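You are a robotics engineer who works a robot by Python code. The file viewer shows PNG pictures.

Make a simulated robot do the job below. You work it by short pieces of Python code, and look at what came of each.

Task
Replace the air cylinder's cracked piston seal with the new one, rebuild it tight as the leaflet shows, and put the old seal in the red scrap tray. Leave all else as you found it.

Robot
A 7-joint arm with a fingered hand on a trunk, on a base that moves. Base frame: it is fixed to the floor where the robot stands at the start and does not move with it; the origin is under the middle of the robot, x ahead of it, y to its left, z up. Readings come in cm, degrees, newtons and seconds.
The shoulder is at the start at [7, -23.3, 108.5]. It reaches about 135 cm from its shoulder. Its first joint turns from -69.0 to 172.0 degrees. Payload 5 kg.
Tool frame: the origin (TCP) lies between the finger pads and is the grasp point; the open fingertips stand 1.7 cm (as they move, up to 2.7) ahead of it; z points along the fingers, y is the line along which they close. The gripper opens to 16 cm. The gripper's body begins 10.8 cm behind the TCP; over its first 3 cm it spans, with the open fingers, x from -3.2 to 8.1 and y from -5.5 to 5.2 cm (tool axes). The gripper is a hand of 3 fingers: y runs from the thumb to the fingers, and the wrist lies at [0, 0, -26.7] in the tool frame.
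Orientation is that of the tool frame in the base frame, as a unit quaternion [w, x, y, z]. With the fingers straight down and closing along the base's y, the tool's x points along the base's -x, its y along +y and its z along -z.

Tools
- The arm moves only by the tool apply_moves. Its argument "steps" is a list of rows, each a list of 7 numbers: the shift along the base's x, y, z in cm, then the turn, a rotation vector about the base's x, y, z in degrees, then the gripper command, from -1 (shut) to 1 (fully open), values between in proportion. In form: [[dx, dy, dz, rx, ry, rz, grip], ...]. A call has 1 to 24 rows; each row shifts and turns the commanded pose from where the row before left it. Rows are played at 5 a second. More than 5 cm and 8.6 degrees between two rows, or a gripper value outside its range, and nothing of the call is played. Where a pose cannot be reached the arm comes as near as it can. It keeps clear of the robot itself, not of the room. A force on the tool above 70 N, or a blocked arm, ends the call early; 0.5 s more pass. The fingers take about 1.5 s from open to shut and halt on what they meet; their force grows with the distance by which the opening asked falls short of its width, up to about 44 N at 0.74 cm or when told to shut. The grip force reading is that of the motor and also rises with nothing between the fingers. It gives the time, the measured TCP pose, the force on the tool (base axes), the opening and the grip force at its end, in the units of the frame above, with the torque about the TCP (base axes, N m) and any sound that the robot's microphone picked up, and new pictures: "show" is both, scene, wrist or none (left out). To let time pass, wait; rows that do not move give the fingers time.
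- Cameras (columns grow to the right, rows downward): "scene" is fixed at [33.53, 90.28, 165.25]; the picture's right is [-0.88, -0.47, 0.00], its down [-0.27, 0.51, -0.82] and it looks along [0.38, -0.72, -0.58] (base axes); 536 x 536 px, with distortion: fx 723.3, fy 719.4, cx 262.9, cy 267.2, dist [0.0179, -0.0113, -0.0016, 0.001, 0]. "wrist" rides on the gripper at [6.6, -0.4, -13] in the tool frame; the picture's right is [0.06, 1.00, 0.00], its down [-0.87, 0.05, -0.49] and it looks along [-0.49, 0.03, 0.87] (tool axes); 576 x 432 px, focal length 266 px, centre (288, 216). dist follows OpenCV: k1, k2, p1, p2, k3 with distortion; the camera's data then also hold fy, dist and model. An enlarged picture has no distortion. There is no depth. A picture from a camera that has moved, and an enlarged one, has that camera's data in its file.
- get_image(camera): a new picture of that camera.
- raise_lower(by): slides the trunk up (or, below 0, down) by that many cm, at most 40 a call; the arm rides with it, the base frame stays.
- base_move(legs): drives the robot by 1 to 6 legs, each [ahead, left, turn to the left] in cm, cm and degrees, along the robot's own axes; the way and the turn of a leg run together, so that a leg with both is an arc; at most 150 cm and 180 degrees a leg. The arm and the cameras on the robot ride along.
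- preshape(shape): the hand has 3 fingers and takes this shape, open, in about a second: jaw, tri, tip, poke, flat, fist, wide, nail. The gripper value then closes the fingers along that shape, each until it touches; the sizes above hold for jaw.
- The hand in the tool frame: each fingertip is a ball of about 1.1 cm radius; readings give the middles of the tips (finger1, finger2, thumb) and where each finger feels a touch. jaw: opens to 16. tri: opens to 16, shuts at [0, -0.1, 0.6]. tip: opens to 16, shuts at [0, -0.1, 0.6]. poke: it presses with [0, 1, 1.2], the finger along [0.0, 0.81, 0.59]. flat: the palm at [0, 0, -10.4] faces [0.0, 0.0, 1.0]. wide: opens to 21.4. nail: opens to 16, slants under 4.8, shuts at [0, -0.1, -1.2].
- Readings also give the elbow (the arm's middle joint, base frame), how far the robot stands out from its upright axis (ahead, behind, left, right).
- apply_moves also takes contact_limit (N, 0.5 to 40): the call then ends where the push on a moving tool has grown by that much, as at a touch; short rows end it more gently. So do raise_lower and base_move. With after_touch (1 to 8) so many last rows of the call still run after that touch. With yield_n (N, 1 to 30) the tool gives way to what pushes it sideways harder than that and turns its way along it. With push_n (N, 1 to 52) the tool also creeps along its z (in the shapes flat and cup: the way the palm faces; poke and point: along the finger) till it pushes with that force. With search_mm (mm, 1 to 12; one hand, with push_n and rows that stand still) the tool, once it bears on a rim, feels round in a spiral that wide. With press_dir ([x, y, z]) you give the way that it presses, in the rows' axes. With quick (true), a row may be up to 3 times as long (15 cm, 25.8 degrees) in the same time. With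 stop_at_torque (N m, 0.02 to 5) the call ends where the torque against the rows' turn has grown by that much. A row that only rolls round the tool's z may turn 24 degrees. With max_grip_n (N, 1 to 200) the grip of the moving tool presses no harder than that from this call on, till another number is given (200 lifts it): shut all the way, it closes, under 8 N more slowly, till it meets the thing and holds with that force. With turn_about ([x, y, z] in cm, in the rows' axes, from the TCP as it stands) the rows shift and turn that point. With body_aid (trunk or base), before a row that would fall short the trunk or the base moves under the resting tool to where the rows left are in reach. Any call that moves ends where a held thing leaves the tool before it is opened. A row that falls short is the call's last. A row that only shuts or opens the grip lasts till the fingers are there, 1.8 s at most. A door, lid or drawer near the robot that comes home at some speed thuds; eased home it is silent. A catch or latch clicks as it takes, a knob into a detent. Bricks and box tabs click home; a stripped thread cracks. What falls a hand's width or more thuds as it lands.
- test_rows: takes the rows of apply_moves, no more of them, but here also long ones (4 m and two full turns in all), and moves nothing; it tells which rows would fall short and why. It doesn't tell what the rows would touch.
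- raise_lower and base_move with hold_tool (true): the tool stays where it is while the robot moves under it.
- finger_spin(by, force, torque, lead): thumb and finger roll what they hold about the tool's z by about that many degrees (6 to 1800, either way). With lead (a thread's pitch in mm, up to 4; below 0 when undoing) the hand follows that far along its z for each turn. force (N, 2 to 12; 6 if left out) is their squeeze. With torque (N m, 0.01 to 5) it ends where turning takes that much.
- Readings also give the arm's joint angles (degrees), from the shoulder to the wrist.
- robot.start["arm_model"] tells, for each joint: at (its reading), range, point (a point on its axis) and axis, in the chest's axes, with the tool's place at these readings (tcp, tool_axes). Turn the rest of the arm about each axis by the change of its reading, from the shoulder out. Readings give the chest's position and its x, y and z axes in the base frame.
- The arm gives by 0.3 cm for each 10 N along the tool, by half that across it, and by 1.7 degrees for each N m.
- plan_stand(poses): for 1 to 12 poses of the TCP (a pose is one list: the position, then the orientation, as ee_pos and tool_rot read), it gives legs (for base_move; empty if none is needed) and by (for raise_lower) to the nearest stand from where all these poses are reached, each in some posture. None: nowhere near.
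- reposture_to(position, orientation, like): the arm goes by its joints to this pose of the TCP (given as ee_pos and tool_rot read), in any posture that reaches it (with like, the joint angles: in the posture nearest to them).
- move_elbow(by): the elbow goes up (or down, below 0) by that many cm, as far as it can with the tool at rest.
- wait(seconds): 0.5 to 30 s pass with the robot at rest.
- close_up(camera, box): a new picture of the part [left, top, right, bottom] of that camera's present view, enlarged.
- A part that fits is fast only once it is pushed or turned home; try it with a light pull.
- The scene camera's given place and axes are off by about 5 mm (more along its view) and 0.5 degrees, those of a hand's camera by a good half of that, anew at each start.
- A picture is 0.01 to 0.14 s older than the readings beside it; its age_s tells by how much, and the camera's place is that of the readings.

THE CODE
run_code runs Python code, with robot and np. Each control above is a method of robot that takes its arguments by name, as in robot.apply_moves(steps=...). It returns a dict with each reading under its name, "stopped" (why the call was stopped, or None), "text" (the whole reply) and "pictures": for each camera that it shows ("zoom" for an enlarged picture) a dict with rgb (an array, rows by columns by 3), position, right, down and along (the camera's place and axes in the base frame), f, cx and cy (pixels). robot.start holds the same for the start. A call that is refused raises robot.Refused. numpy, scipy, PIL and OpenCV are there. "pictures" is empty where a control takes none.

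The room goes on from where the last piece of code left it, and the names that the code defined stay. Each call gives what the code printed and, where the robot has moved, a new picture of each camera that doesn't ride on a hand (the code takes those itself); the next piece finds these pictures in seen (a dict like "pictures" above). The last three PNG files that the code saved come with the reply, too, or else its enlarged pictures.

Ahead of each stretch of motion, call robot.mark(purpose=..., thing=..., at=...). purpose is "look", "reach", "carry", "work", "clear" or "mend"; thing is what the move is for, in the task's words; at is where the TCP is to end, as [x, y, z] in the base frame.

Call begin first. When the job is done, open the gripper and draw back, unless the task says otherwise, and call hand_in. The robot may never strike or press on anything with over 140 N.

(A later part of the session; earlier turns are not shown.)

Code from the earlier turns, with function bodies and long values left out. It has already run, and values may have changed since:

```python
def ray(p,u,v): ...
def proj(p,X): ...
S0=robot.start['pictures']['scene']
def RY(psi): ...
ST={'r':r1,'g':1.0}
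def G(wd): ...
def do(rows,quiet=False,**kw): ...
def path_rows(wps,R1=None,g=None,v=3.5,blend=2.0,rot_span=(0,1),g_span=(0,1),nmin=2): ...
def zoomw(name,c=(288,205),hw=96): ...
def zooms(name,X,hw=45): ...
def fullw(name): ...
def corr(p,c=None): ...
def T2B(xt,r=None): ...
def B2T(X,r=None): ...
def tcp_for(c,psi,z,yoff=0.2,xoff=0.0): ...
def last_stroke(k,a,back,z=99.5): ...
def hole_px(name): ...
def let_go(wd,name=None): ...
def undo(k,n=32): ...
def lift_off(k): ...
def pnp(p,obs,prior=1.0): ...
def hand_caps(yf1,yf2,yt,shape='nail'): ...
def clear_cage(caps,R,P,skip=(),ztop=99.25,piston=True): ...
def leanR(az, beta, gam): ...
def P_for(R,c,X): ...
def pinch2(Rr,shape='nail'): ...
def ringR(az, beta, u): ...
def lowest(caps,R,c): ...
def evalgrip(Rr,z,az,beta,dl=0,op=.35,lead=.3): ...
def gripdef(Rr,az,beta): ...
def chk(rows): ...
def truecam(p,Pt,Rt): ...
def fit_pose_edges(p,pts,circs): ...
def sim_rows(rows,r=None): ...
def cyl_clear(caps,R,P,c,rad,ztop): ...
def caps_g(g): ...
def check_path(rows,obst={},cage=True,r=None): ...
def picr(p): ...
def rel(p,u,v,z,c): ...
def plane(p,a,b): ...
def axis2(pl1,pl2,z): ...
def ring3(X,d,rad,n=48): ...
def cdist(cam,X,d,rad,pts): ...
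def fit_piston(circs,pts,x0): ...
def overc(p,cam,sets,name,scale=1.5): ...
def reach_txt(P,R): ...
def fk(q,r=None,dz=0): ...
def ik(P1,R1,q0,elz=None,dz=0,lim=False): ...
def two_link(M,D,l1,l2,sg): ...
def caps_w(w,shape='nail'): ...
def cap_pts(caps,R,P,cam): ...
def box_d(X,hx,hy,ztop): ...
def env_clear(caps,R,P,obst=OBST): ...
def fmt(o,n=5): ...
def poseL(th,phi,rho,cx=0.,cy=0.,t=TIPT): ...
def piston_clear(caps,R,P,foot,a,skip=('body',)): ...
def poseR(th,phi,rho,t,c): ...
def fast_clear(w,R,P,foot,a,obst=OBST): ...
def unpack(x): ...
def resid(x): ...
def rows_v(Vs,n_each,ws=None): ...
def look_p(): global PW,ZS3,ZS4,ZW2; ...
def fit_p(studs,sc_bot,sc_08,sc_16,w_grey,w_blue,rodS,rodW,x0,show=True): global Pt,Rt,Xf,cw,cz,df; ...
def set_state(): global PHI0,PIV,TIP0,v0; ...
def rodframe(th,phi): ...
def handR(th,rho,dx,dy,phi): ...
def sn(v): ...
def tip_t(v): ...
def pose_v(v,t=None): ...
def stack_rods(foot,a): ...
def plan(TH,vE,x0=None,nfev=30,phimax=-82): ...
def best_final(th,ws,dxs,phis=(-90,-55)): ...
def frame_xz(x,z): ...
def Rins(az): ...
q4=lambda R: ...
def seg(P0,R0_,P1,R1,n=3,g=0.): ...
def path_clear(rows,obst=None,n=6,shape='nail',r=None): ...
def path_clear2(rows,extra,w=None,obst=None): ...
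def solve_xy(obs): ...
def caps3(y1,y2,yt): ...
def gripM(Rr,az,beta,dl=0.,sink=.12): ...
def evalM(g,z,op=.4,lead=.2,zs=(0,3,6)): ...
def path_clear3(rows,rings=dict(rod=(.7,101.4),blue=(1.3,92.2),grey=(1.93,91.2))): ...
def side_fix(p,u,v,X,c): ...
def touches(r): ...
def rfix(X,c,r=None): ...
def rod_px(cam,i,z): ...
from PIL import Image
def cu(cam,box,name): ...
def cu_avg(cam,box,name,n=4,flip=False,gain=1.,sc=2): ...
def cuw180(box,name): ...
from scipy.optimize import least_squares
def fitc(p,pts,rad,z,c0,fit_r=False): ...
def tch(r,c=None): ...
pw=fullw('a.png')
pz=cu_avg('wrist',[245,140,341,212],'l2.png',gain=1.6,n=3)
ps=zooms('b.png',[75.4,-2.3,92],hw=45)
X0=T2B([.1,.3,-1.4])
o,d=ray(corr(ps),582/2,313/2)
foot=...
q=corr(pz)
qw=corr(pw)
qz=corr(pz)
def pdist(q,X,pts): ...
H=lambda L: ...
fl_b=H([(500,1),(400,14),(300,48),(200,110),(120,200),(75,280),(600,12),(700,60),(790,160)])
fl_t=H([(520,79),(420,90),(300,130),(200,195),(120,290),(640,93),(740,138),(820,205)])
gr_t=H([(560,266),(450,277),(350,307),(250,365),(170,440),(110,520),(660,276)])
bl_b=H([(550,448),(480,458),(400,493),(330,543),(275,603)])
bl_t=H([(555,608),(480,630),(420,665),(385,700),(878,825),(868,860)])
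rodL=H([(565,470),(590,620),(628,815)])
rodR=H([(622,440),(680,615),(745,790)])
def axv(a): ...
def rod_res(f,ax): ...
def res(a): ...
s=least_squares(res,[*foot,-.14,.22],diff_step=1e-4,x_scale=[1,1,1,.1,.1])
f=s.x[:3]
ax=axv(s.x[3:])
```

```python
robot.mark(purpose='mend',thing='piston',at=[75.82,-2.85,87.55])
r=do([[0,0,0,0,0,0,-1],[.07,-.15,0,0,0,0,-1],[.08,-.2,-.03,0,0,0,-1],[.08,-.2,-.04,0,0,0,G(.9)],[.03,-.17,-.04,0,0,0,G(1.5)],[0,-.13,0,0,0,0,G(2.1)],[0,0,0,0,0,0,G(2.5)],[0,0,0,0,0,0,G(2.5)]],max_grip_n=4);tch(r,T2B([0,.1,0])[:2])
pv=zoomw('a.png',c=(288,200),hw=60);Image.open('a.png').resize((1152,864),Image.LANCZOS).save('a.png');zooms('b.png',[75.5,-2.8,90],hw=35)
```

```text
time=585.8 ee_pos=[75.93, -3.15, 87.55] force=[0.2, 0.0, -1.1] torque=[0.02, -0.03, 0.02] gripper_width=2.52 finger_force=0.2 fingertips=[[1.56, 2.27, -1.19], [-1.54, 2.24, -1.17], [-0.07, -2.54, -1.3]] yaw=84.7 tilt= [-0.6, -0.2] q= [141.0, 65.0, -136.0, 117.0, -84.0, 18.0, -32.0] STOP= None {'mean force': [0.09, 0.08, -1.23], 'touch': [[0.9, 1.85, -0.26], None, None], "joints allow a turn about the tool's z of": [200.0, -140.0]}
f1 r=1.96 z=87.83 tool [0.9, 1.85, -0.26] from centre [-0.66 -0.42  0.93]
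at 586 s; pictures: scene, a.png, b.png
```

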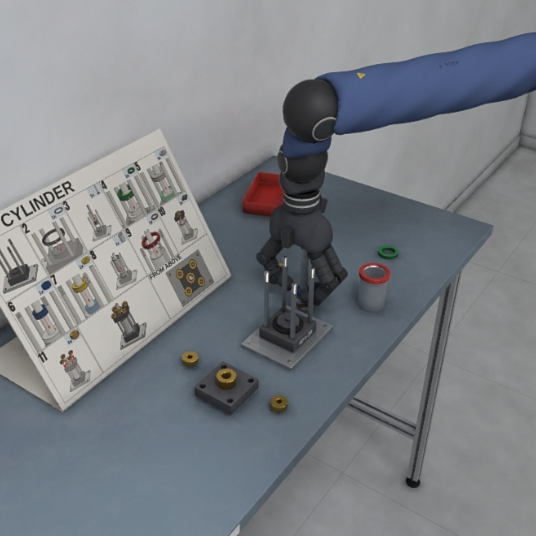

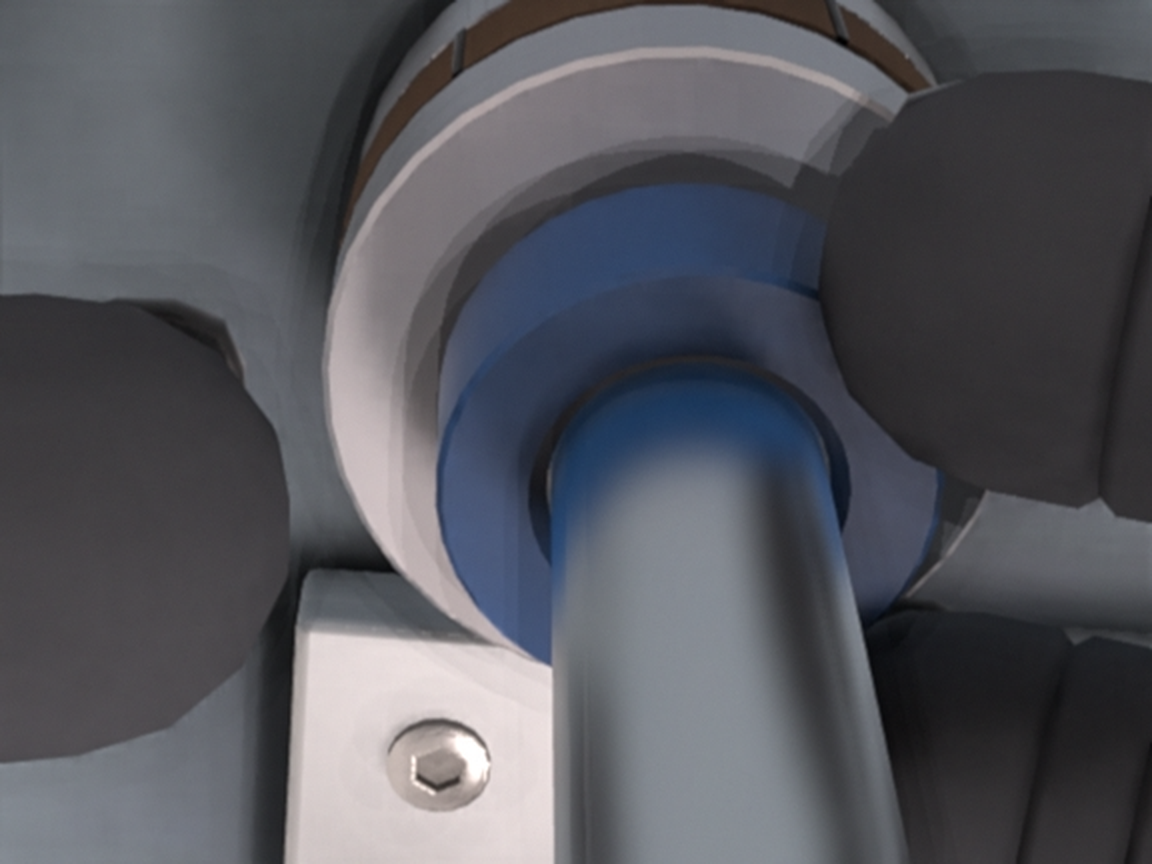

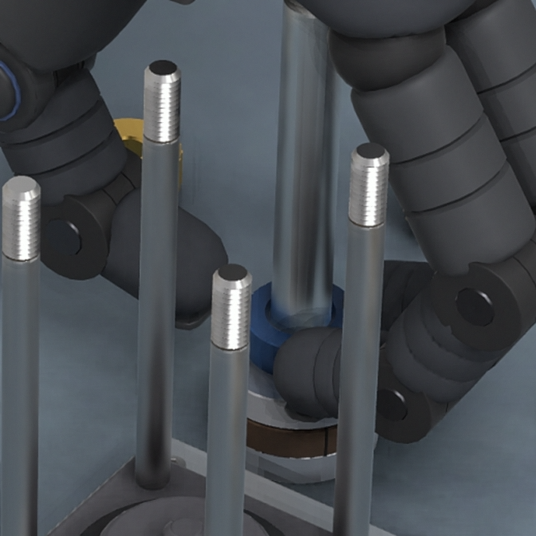

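```python
pw=fullw('a.png');pz=cu_avg('wrist',[250,135,370,225],'l2.png',gain=1.5,n=3);pz['r']=ST['r']
Image.open('a.png').resize((1152,864),Image.LANCZOS).save('a.png')
```

```text
at 586 s; pictures: l2.png, a.png
```

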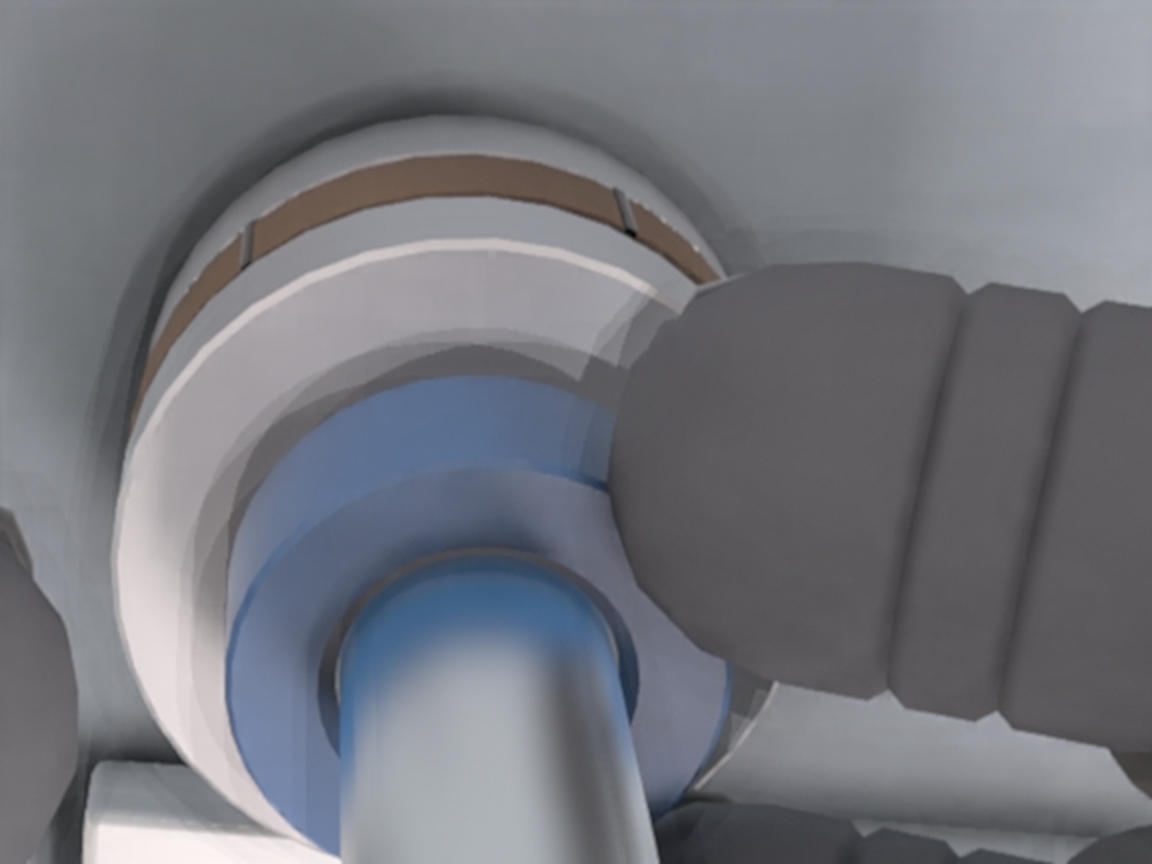

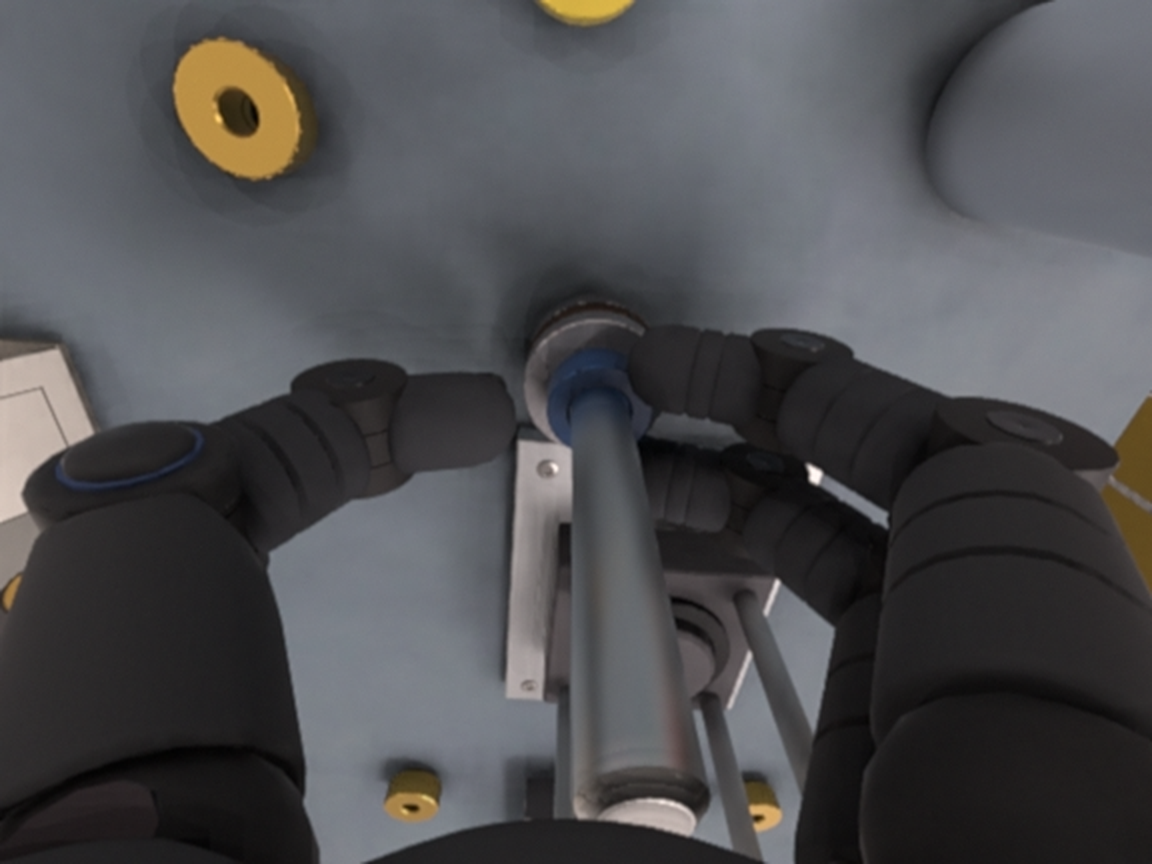

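```python
qw=corr(pw);qz=corr(pz)
fl_b=H([(450,114),(380,124),(300,157),(220,222),(170,290),(540,128),(620,168),(700,240)])
fl_t=H([(455,154),(380,164),(300,192),(240,232),(180,300),(540,163),(615,190),(690,246)])
gr_t=H([(470,238),(380,252),(290,286),(200,352),(140,440),(112,550),(130,675),(200,780),(280,845),(570,252),(660,290),(775,690),(720,770)])
bl_b=H([(470,376),(400,387),(330,417),(270,467),(560,388)])
bl_t=H([(480,461),(400,473),(320,520),(255,595),(226,690),(250,780),(310,845),(580,476),(731,690),(700,775)])
rodL=H([(571,450),(571,620),(571,770)]);rodR=H([(640,450),(672,610),(703,765)])
s=least_squares(res,[75.4,-3,85.2,-.05,.05],diff_step=1e-4,x_scale=[1,1,1,.1,.1]);f=s.x[:3];ax=axv(s.x[3:]);print(f.round(2),ax.round(3),np.degrees(np.arccos(ax[2])).round(1),s.fun.round(1))
for nm,pts,rad,h0 in (('grey top',gr_t,1.925,2.37),('blue bottom',bl_b,1.3,2.49),('blue top',bl_t,1.3,3.43)):
    t=least_squares(lambda h:pdist(qz,ring3(f+h[0]*ax,ax,rad,1440),pts),[h0+.1],diff_step=1e-2);print(nm,'nominal',h0,'fit',t.x.round(2),t.fun.round(1))
overc(pz,qz,[ring3(f+.03*ax,ax,1.925,120),ring3(f+2.37*ax,ax,1.925,120),ring3(f+3.43*ax,ax,1.3,90),ring3(f+2.49*ax,ax,1.3,90),ring3(f+3.46*ax,ax,.7,60)],'a.png',scale=2)
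```

```text
[75.14 -3.32 84.85] [ 0.012 -0.008  1.   ] 0.8 [ 1.9  1.2  0.2  0.7  1.2  0.8  1.3  0.2  1.1  1.2  0.7  0.5  0.3  1.
  0.6  0.7  0.2  0.4  0.6  3.5  0.5 -1. ]
grey top nominal 2.37 fit [2.49] [1.3 0.2 0.7 2.1 2.1 2.2 2.8 2.  4.1 0.5 0.4 3.1 1.6]
blue bottom nominal 2.49 fit [2.76] [0.9 1.1 0.2 1.9 0.5]
blue top nominal 3.43 fit [3.86] [3.5 3.  5.7 5.5 3.2 4.4 7.2 2.6 2.3 5.4]
at 586 s; pictures: a.png
```

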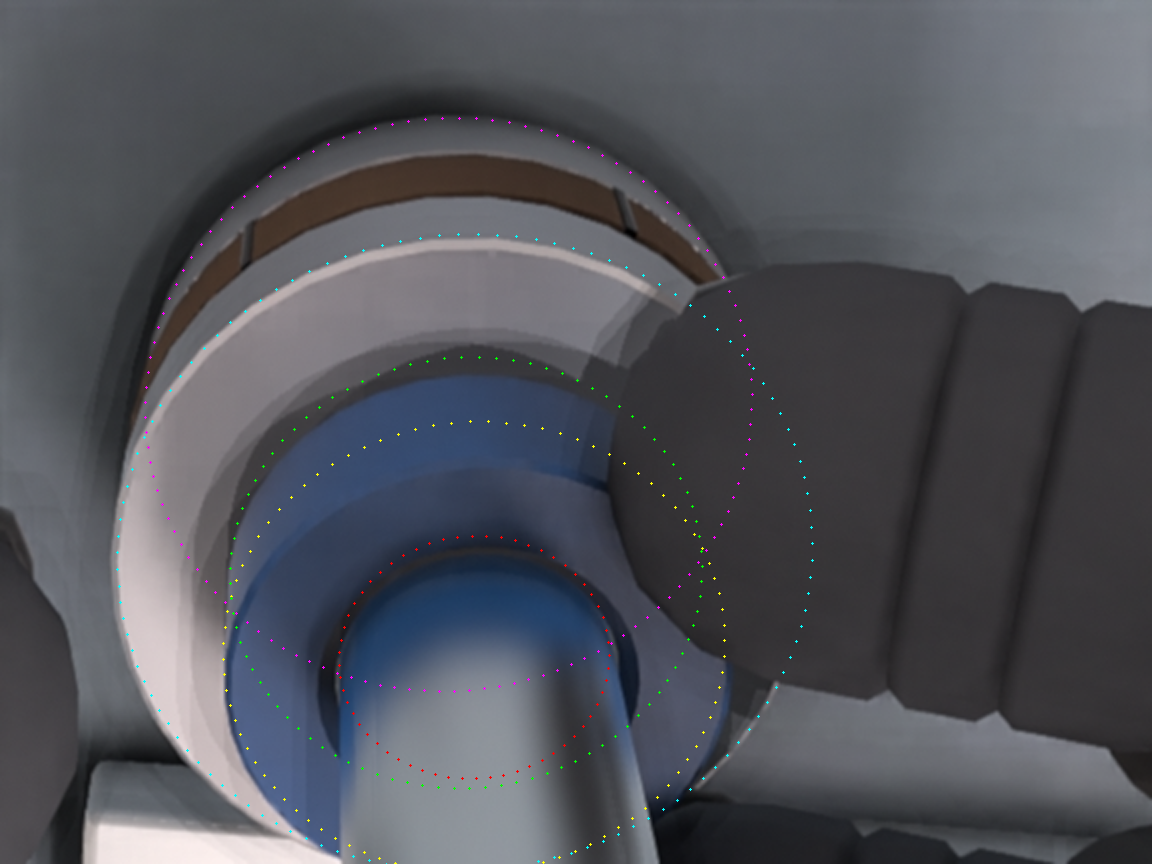

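```python
bore=H([(318,690),(335,620),(400,570),(480,547),(560,562),(620,615),(638,680),(330,745),(632,720)])
def resb(a):
    c=a[:3];b=axv(a[3:5]);return np.r_[pdist(qz,ring3(c+.47*b,b,1.3,1440),bl_t),pdist(qz,ring3(c-.47*b,b,1.3,1440),bl_b),pdist(qz,ring3(c+.5*b,b,a[5],1440),bore)]
sb=least_squares(resb,[*(f+3.1*ax),0,.1,.85],diff_step=1e-4,x_scale=[1,1,1,.1,.1,1]);c=sb.x[:3];b=axv(sb.x[3:5])
print('blue centre rel. piston',(c-f).round(2),'axis',b.round(3),'bore',sb.x[5].round(2),sb.fun.round(1))
def res2(a):
    f_=np.array([a[0],a[1],85.03+a[2]]);ax_=np.array([0,0,1.])
    return np.r_[pdist(qz,ring3(f_+.03*ax_,ax_,1.925,1440),fl_b),pdist(qz,ring3(f_+2.37*ax_,ax_,1.925,1440),gr_t),rod_res(f_,ax_)]
s2=least_squares(res2,[75.15,-3.3,.01],diff_step=1e-4);print(s2.x.round(2),s2.fun.round(1))
SP=s2.x[:2].copy();print('piston in tool',B2T([*SP,88],picr(pz)).round(2),B2T([*SP,88]).round(2))
```

```text
blue centre rel. piston [ 0.04 -0.01  3.18] axis [-0.02   0.09   0.996] bore 0.83 [0.1 1.1 1.8 2.6 0.5 0.3 0.6 0.7 0.6 1.5 0.2 0.2 0.3 1.2 0.8 0.4 2.7 0.1
 1.  0.7 1.  1.6 0.3 0.8]
[75.2  -3.37 -0.  ] [ 2.3  0.7  1.6  3.9  3.2  2.   0.7  2.5  1.   0.7  0.7  0.3  0.6  1.2
  0.5  0.7  2.4  0.7  0.7  1.   0.4  0.5  4.1  5.6  2.9 -2.6 -5.3]
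piston in tool [ 0.28  0.62 -0.57] [ 0.29  0.71 -0.44]
at 586 s; pictures: none, as the robot has not moved
```

```python
robot.mark(purpose='reach',thing='blue ring',at=[75.42,-3.39,87.38])
r=do([[-.25,-.12,0,0,0,0,G(2.5)],[-.24,-.12,-.17,0,0,0,G(2.5)],[0,0,0,0,0,0,G(2.5)],[0,0,0,0,0,0,-1],[0,0,0,0,0,0,-1],[0,0,0,0,0,0,-1]],max_grip_n=5);tch(r)
pv=zoomw('a.png',c=(288,200),hw=60)
if r['finger_force']>3.5 and all(r.get('touch') or [0]):
    robot.mark(purpose='carry',thing='blue ring',at=[75.42,-3.39,88.2])
    r=do([[0,0,.4,0,0,0,-1]]*2);tch(r)
pv=zoomw('c.png',c=(288,200),hw=60);zooms('b.png',[*SP,88],hw=25)
```

```text
time=588.0 ee_pos=[75.3, -3.21, 87.52] force=[-0.2, -0.2, -0.3] torque=[0.0, -0.02, 0.03] gripper_width=1.59 finger_force=4.6 fingertips=[[1.48, 1.8, -1.11], [-1.45, 1.73, -1.27], [0.02, -2.13, -1.39]] yaw=84.7 tilt= [-0.6, -0.2] q= [142.0, 66.0, -136.0, 118.0, -84.0, 18.0, -33.0] STOP= None {'mean force': [-0.22, -0.07, 0.17], 'touch': [[1.03, 1.01, -1.2], [-0.89, 0.93, -1.16], [-0.05, -1.06, -1.24]], "joints allow a turn about the tool's z of": [200.0, -140.0]}
f1 r=1.25 z=88.73 tool [1.03, 1.01, -1.2] from centre [-0.45 -0.79 -0.09]
f2 r=1.35 z=88.68 tool [-0.89, 0.93, -1.16] from centre [ 0.56 -0.8   0.11]
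th r=1.18 z=88.75 tool [-0.05, -1.06, -1.24] from centre [-0.07  1.07  0.15]
time=588.9 ee_pos=[75.41, -3.32, 88.22] force=[0.9, -0.5, -1.6] torque=[-0.04, 0.02, 0.02] gripper_width=1.51 finger_force=4.9 fingertips=[[1.55, 1.69, -1.11], [-1.45, 1.73, -1.27], [0.04, -2.08, -1.34]] yaw=84.7 tilt= [-0.6, -0.2] q= [143.0, 65.0, -137.0, 117.0, -84.0, 19.0, -33.0] STOP= None {'touch': [[0.97, 1.0, -1.12], [-1.08, 0.97, -1.03], [0.0, -1.06, -1.18]], "joints allow a turn about the tool's z of": [200.0, -140.0]}
f1 r=1.19 z=89.35 tool [0.97, 1.0, -1.12] from centre [-0.58 -0.69 -0.01]
f2 r=1.38 z=89.25 tool [-1.08, 0.97, -1.03] from centre [ 0.37 -0.76  0.24]
th r=1.28 z=89.39 tool [0.0, -1.06, -1.18] from centre [-0.04  1.02  0.16]
at 589 s; pictures: scene, a.png, c.png, b.png
```

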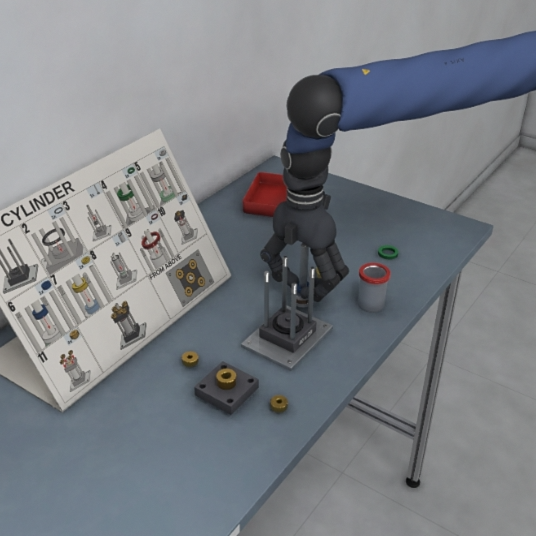

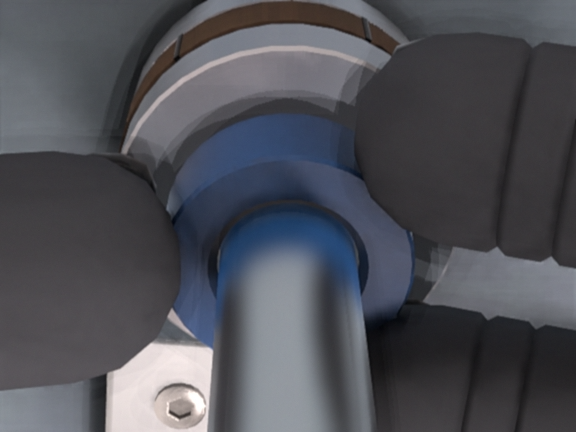

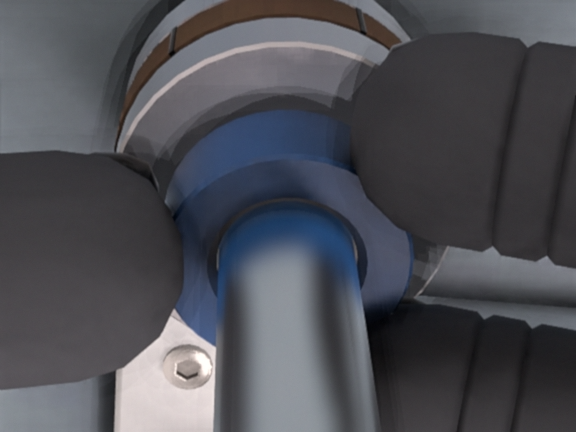

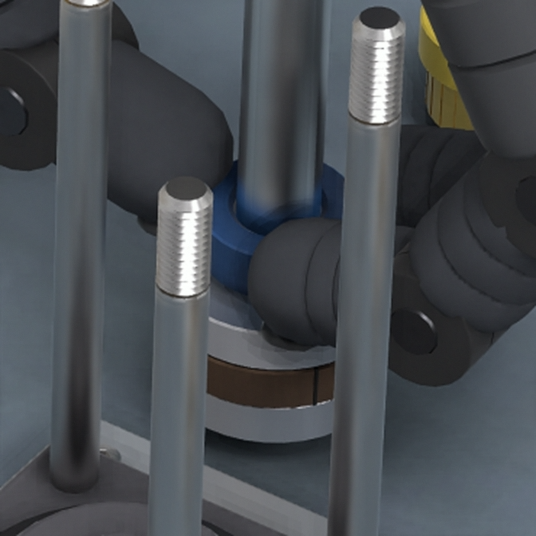

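```python
pw=fullw('a.png');pz=cu_avg('wrist',[228,140,348,230],'l2.png',gain=1.5,n=4);pz['r']=ST['r']
c=proj(S0,[75.2,-3.3,88.3])[0];ps=cu_avg('scene',[int(c[0]-16),int(c[1]-16),int(c[0]+16),int(c[1]+16)],'l1.png',gain=1.6,n=6)
Image.open('a.png').resize((1152,864),Image.LANCZOS).save('a.png')
```

```text
at 589 s; pictures: l2.png, l1.png, a.png
```

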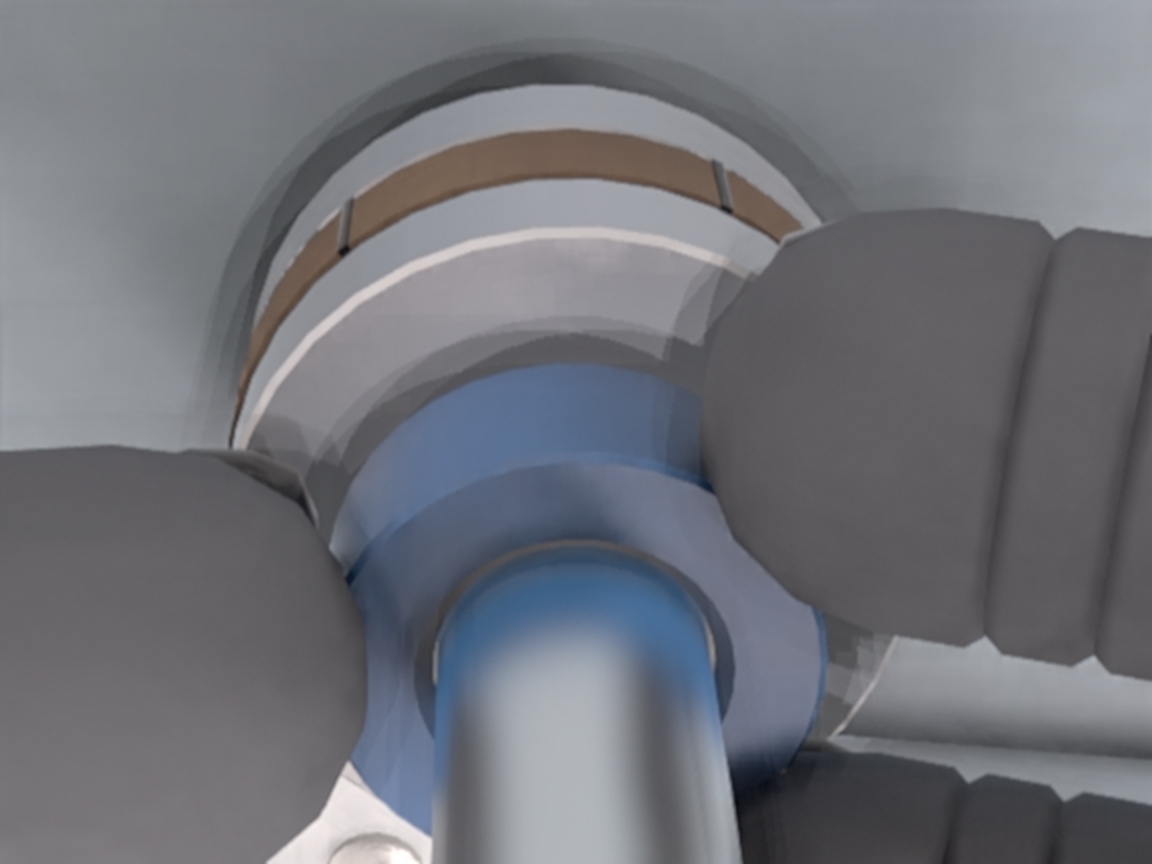

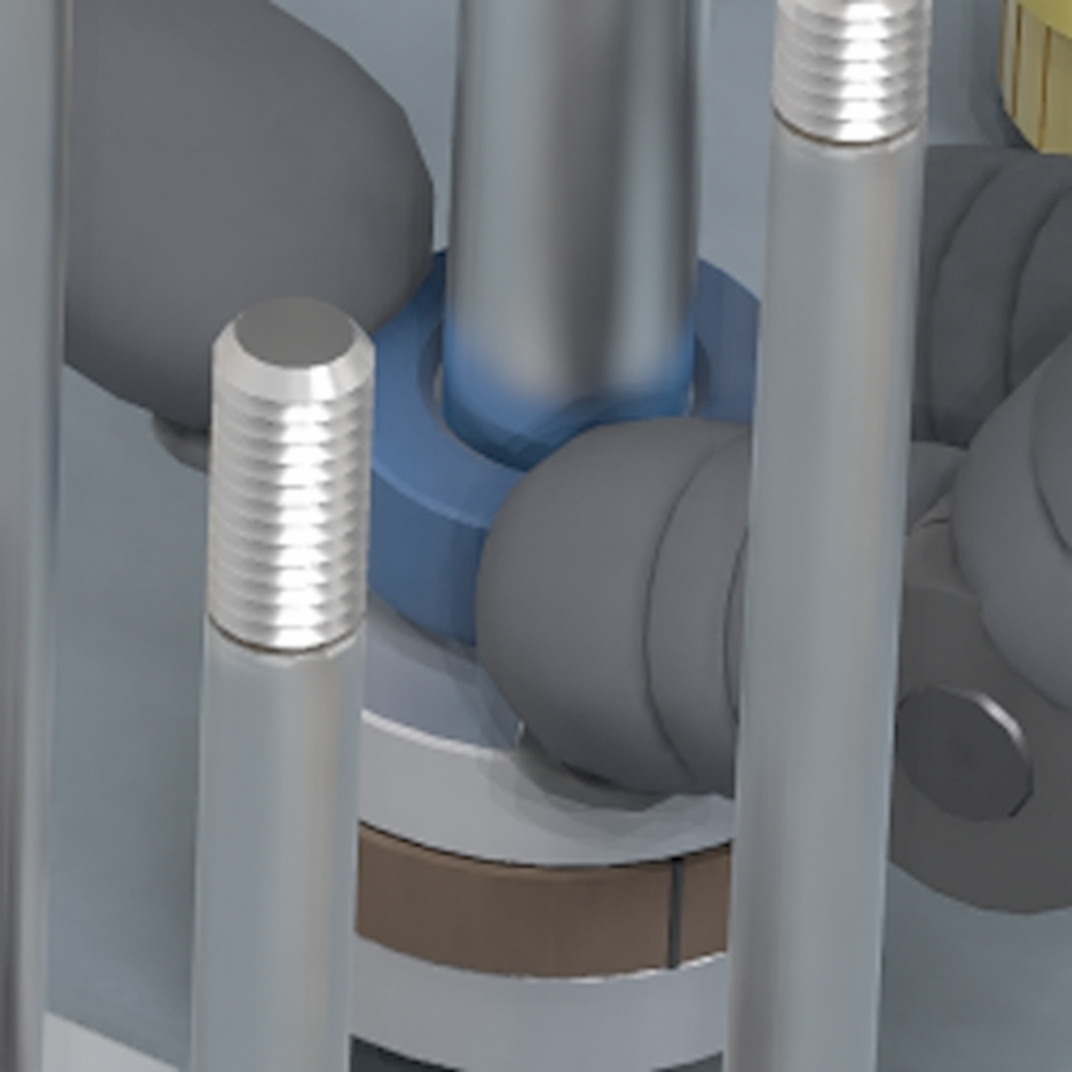

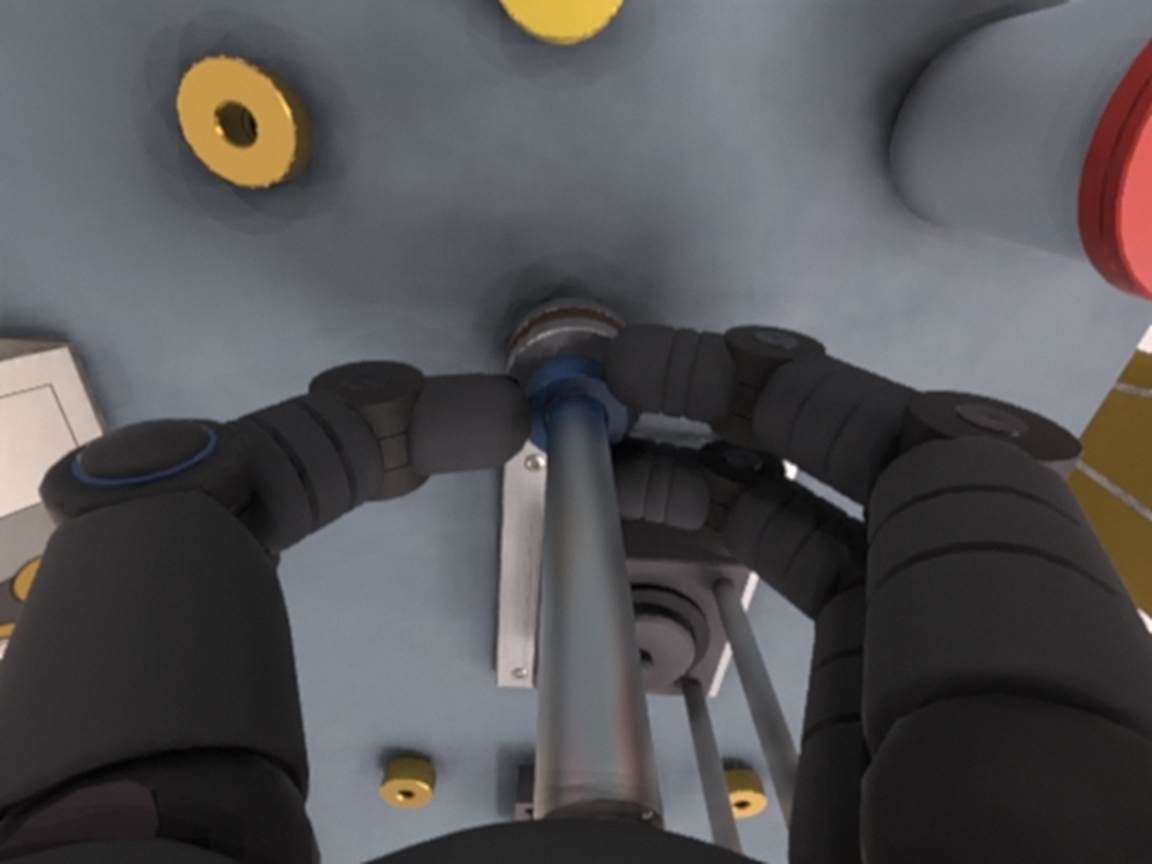

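```python
RV2=RY(90);P2=[79.45,-.55,87.85]
robot.mark(purpose='carry',thing='piston with blue ring',at=[79.45,-.55,87.25])
rows=path_rows([[79.0,-3.6,88.25],P2],RV2,-1,v=1.3,blend=2.2)
w={};pl=9
for P,R,g in sim_rows(rows+[[-1.2,0,-.5,0,0,0,-1]]):
    for k,x in env_clear(caps_w(1.5),R,P).items():
        if x[0]<w.get(k,(9,))[0]: w[k]=x
for P,R,g in sim_rows(rows): pl=min(pl,np.linalg.norm((P+R.apply([0,.2,0]))[:2]-[76.5,-.9])-1.95)
print(fmt(w,7),'corner',round(pl,2))
if min(v[0] for v in w.values())>.3 and pl>.3 and chk(rows):
    r=do(rows,max_grip_n=9);tch(r,T2B([0,.2,0])[:2])
    pv=zoomw('a.png',c=(300,215),hw=96);zooms('b.png',[78.5,-1,88],hw=30)
```

```text
block:f2d=0.49 D:f2K=0.55 A:f2p=1.54 plate:f2n=1.88 table:f1n=2.40 tube:f1p=2.95 nutD:tK=4.57 corner 0.55
time=590.7 ee_pos=[79.4, -0.49, 87.87] force=[-0.3, -1.3, 0.2] torque=[0.0, 0.01, 0.0] gripper_width=1.35 finger_force=9.0 fingertips=[[1.55, 1.69, -1.11], [-1.5, 1.62, -1.29], [0.03, -1.99, -1.26]] yaw=89.8 tilt= [-0.0, -0.2] q= [139.0, 60.0, -136.0, 114.0, -80.0, 19.0, -36.0] STOP= None {'touch': [[1.03, 1.09, -0.81], [-0.89, 0.82, -0.71], [0.05, -1.01, -1.22]], "joints allow a turn about the tool's z of": [210.0, -130.0]}
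f1 r=1.36 z=88.68 tool [1.03, 1.09, -0.81] from centre [-0.52 -0.6   0.3 ]
f2 r=1.09 z=88.58 tool [-0.89, 0.82, -0.71] from centre [ 0.61 -0.8   0.58]
th r=1.21 z=89.09 tool [0.05, -1.01, -1.22] from centre [0.02 0.98 0.04]
at 591 s; pictures: scene, a.png, b.png
```

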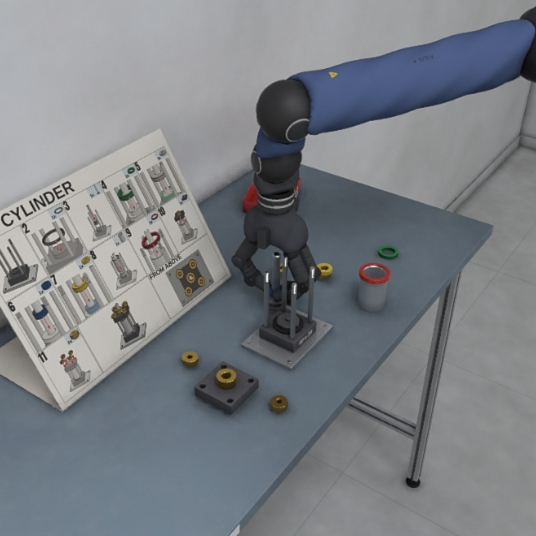

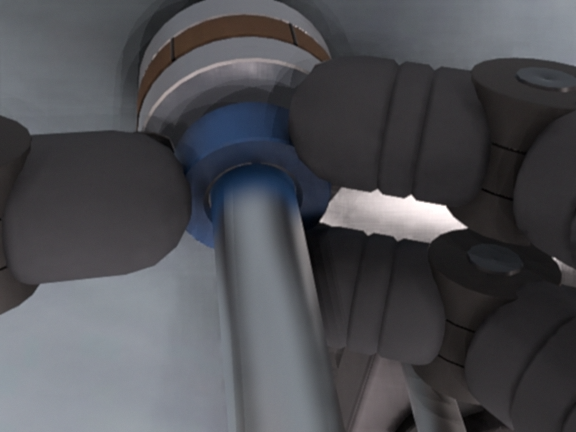

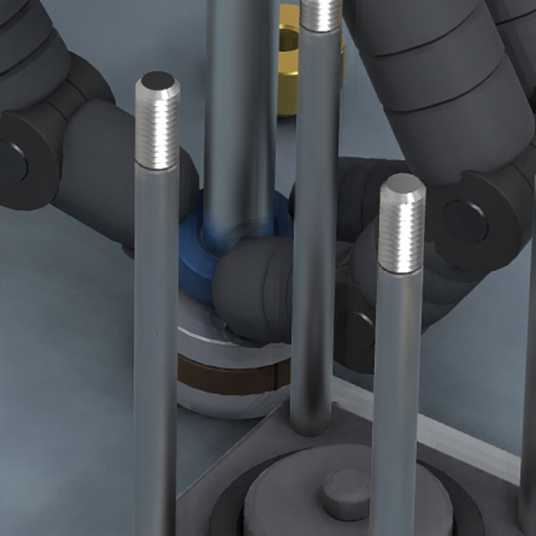

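```python
pw=fullw('a.png');pz=cu_avg('wrist',[228,135,348,225],'l2.png',gain=1.5,n=4);pz['r']=ST['r']
Image.open('a.png').resize((1152,864),Image.LANCZOS).save('a.png')
print(robot.wait(seconds=0.5)['text'][:200]) if False else None
```

```text
at 591 s; pictures: l2.png, a.png
```

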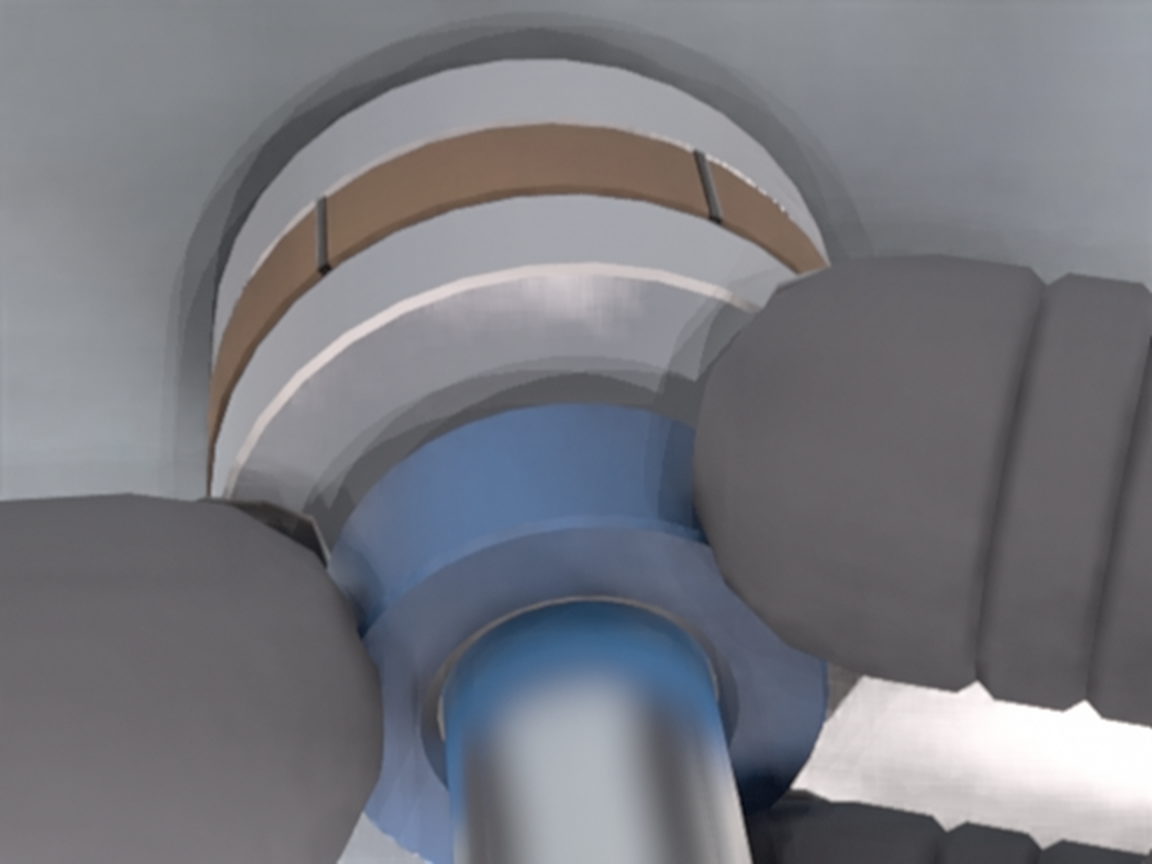

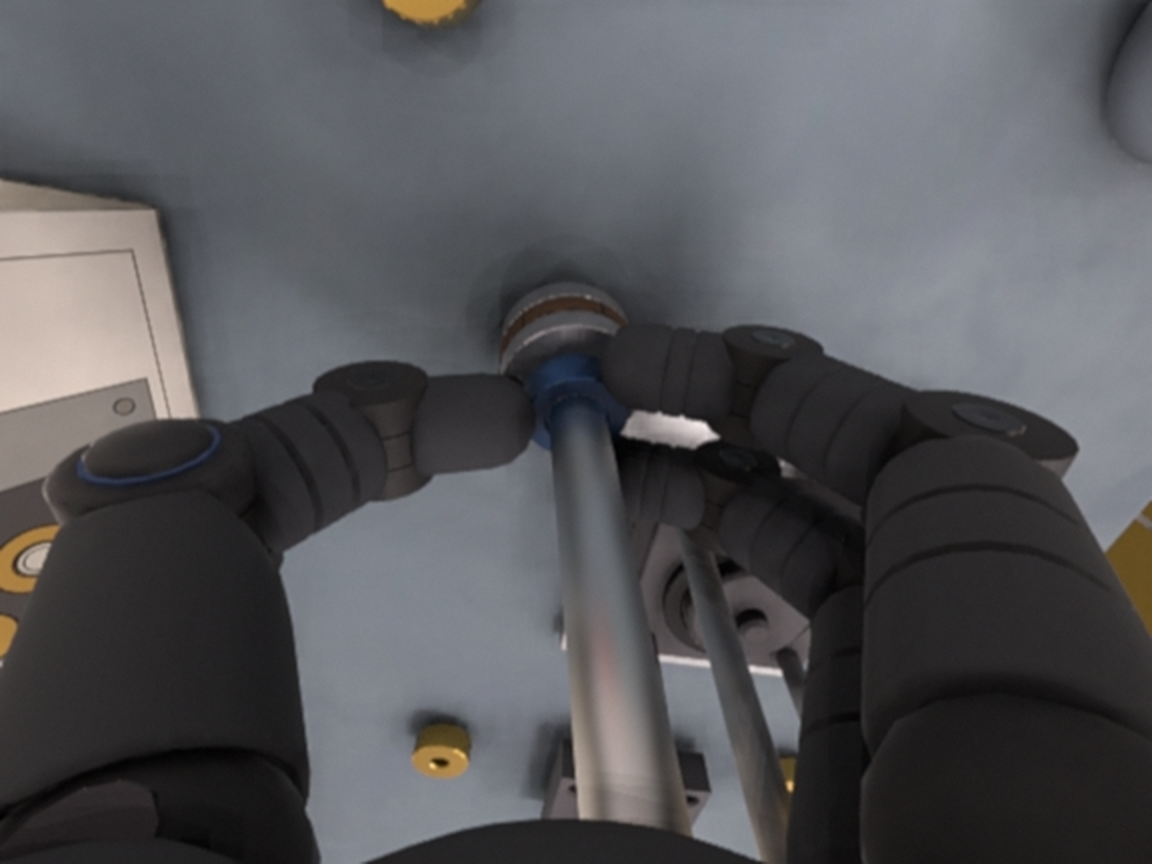

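```python
qw=corr(pw);qz=corr(pz)
fl_b=H([(535,58),(460,68),(380,98),(300,152),(240,230),(620,68),(700,103),(780,175)])
fl_t=H([(545,123),(470,131),(400,153),(320,197),(250,272),(620,130),(700,152),(780,205)])
rodL=H([(553,450),(565,620),(578,800)]);rodR=H([(614,450),(650,620),(686,800)])
s=least_squares(res,[79.4,-1,85.5,-.05,.2],diff_step=1e-4,x_scale=[1,1,1,.1,.1]);f=s.x[:3];ax=axv(s.x[3:]);print(f.round(2),ax.round(3),np.degrees(np.arccos(ax[2])).round(1),s.fun.round(1))
SP=f[:2]+0.0
tgt=tcp_for(SP,90,87.7);dl=tgt-np.array(ST['r']['ee_pos']);print(tgt.round(2),dl.round(2))
if np.linalg.norm(dl)<1.5:
    robot.mark(purpose='mend',thing='piston',at=[float(x) for x in tgt])
    fr=[.22,.25,.23,.18,.12,0];gs=[-1,-1,G(1.6),G(2.0),G(2.3),G(2.3)]
    r=do([[*(dl*a),0,0,0,g] for a,g in zip(fr,gs)],max_grip_n=4);tch(r)
    pv=zoomw('a.png',c=(288,200),hw=60);Image.open('a.png').resize((1152,864),Image.LANCZOS).save('a.png');zooms('b.png',[*SP,88],hw=30)
```

```text
[79.51 -1.15 85.33] [-0.089  0.186  0.979] 11.9 [ 1.2  0.5  0.5  0.3  0.8  1.2  0.6  1.9  0.9  0.8  0.7  0.1  0.2  1.
  0.1  0.1 -2.4  0.1  1.4  1.6  1.1 -0.8]
[79.71 -1.15 87.7 ] [ 0.31 -0.66 -0.17]
time=592.4 ee_pos=[79.72, -1.27, 87.51] force=[0.6, 0.4, 0.7] torque=[0.01, -0.01, 0.0] gripper_width=2.25 finger_force=0.0 fingertips=[[1.46, 2.18, -1.16], [-1.47, 2.16, -1.19], [-0.02, -2.42, -1.27]] yaw=89.8 tilt= [-0.0, -0.2] q= [139.0, 60.0, -136.0, 113.0, -80.0, 19.0, -37.0] STOP= None {"joints allow a turn about the tool's z of": [210.0, -130.0]}
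at 592 s; pictures: scene, a.png, b.png
```

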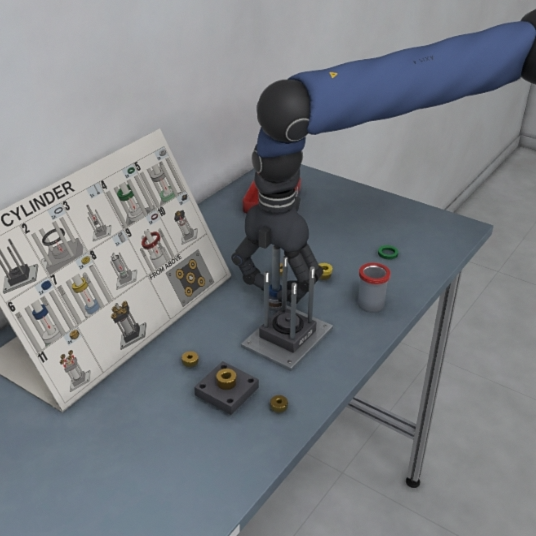

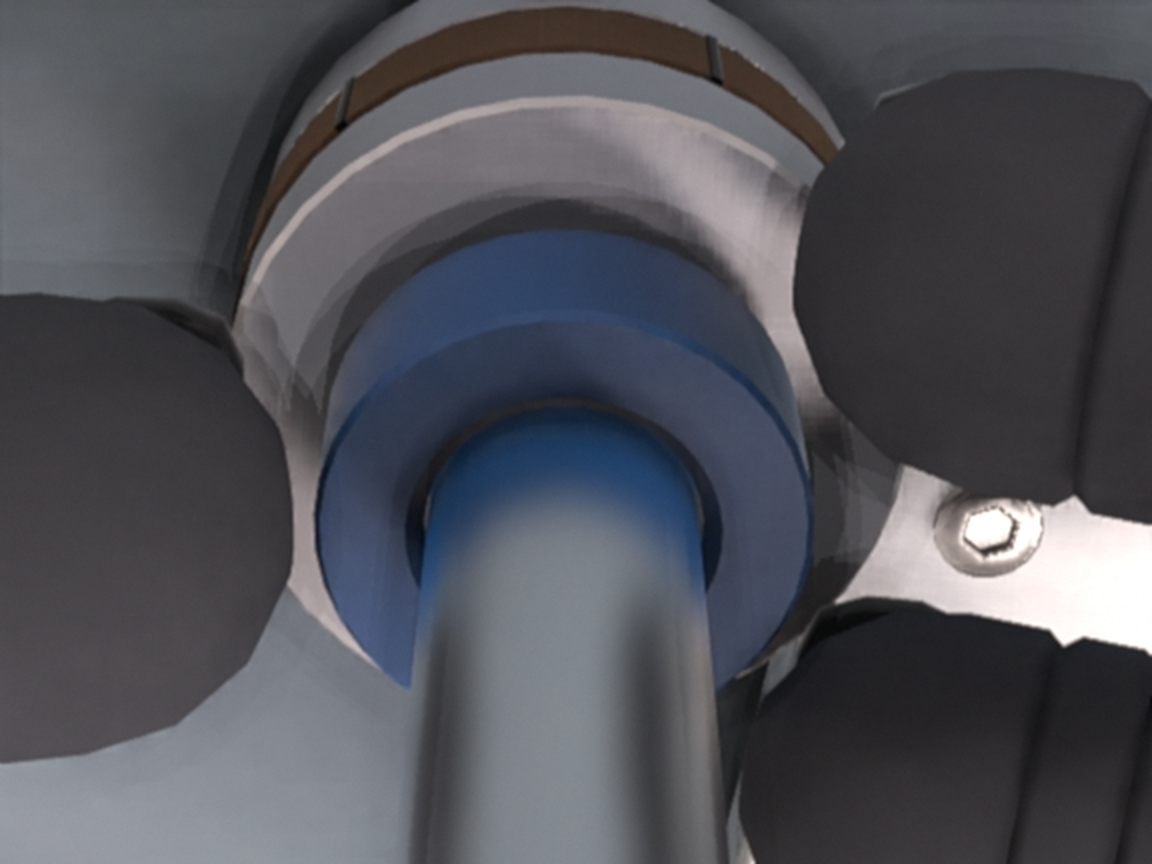

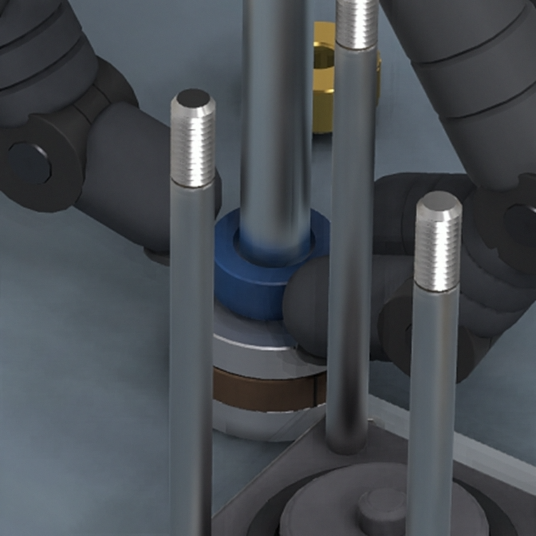

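```python
pz=cu_avg('wrist',[238,145,334,217+10],'l2.png',gain=1.4,n=4);pz['r']=ST['r']
c=proj(S0,[*SP,87.6])[0];ps=cu_avg('scene',[int(c[0]-15),int(c[1]-15),int(c[0]+15),int(c[1]+15)],'l1.png',gain=1.5,n=8)
print(pz['rgb'].shape)
```

```text
(432, 576, 3)
at 592 s; pictures: l2.png, l1.png
```

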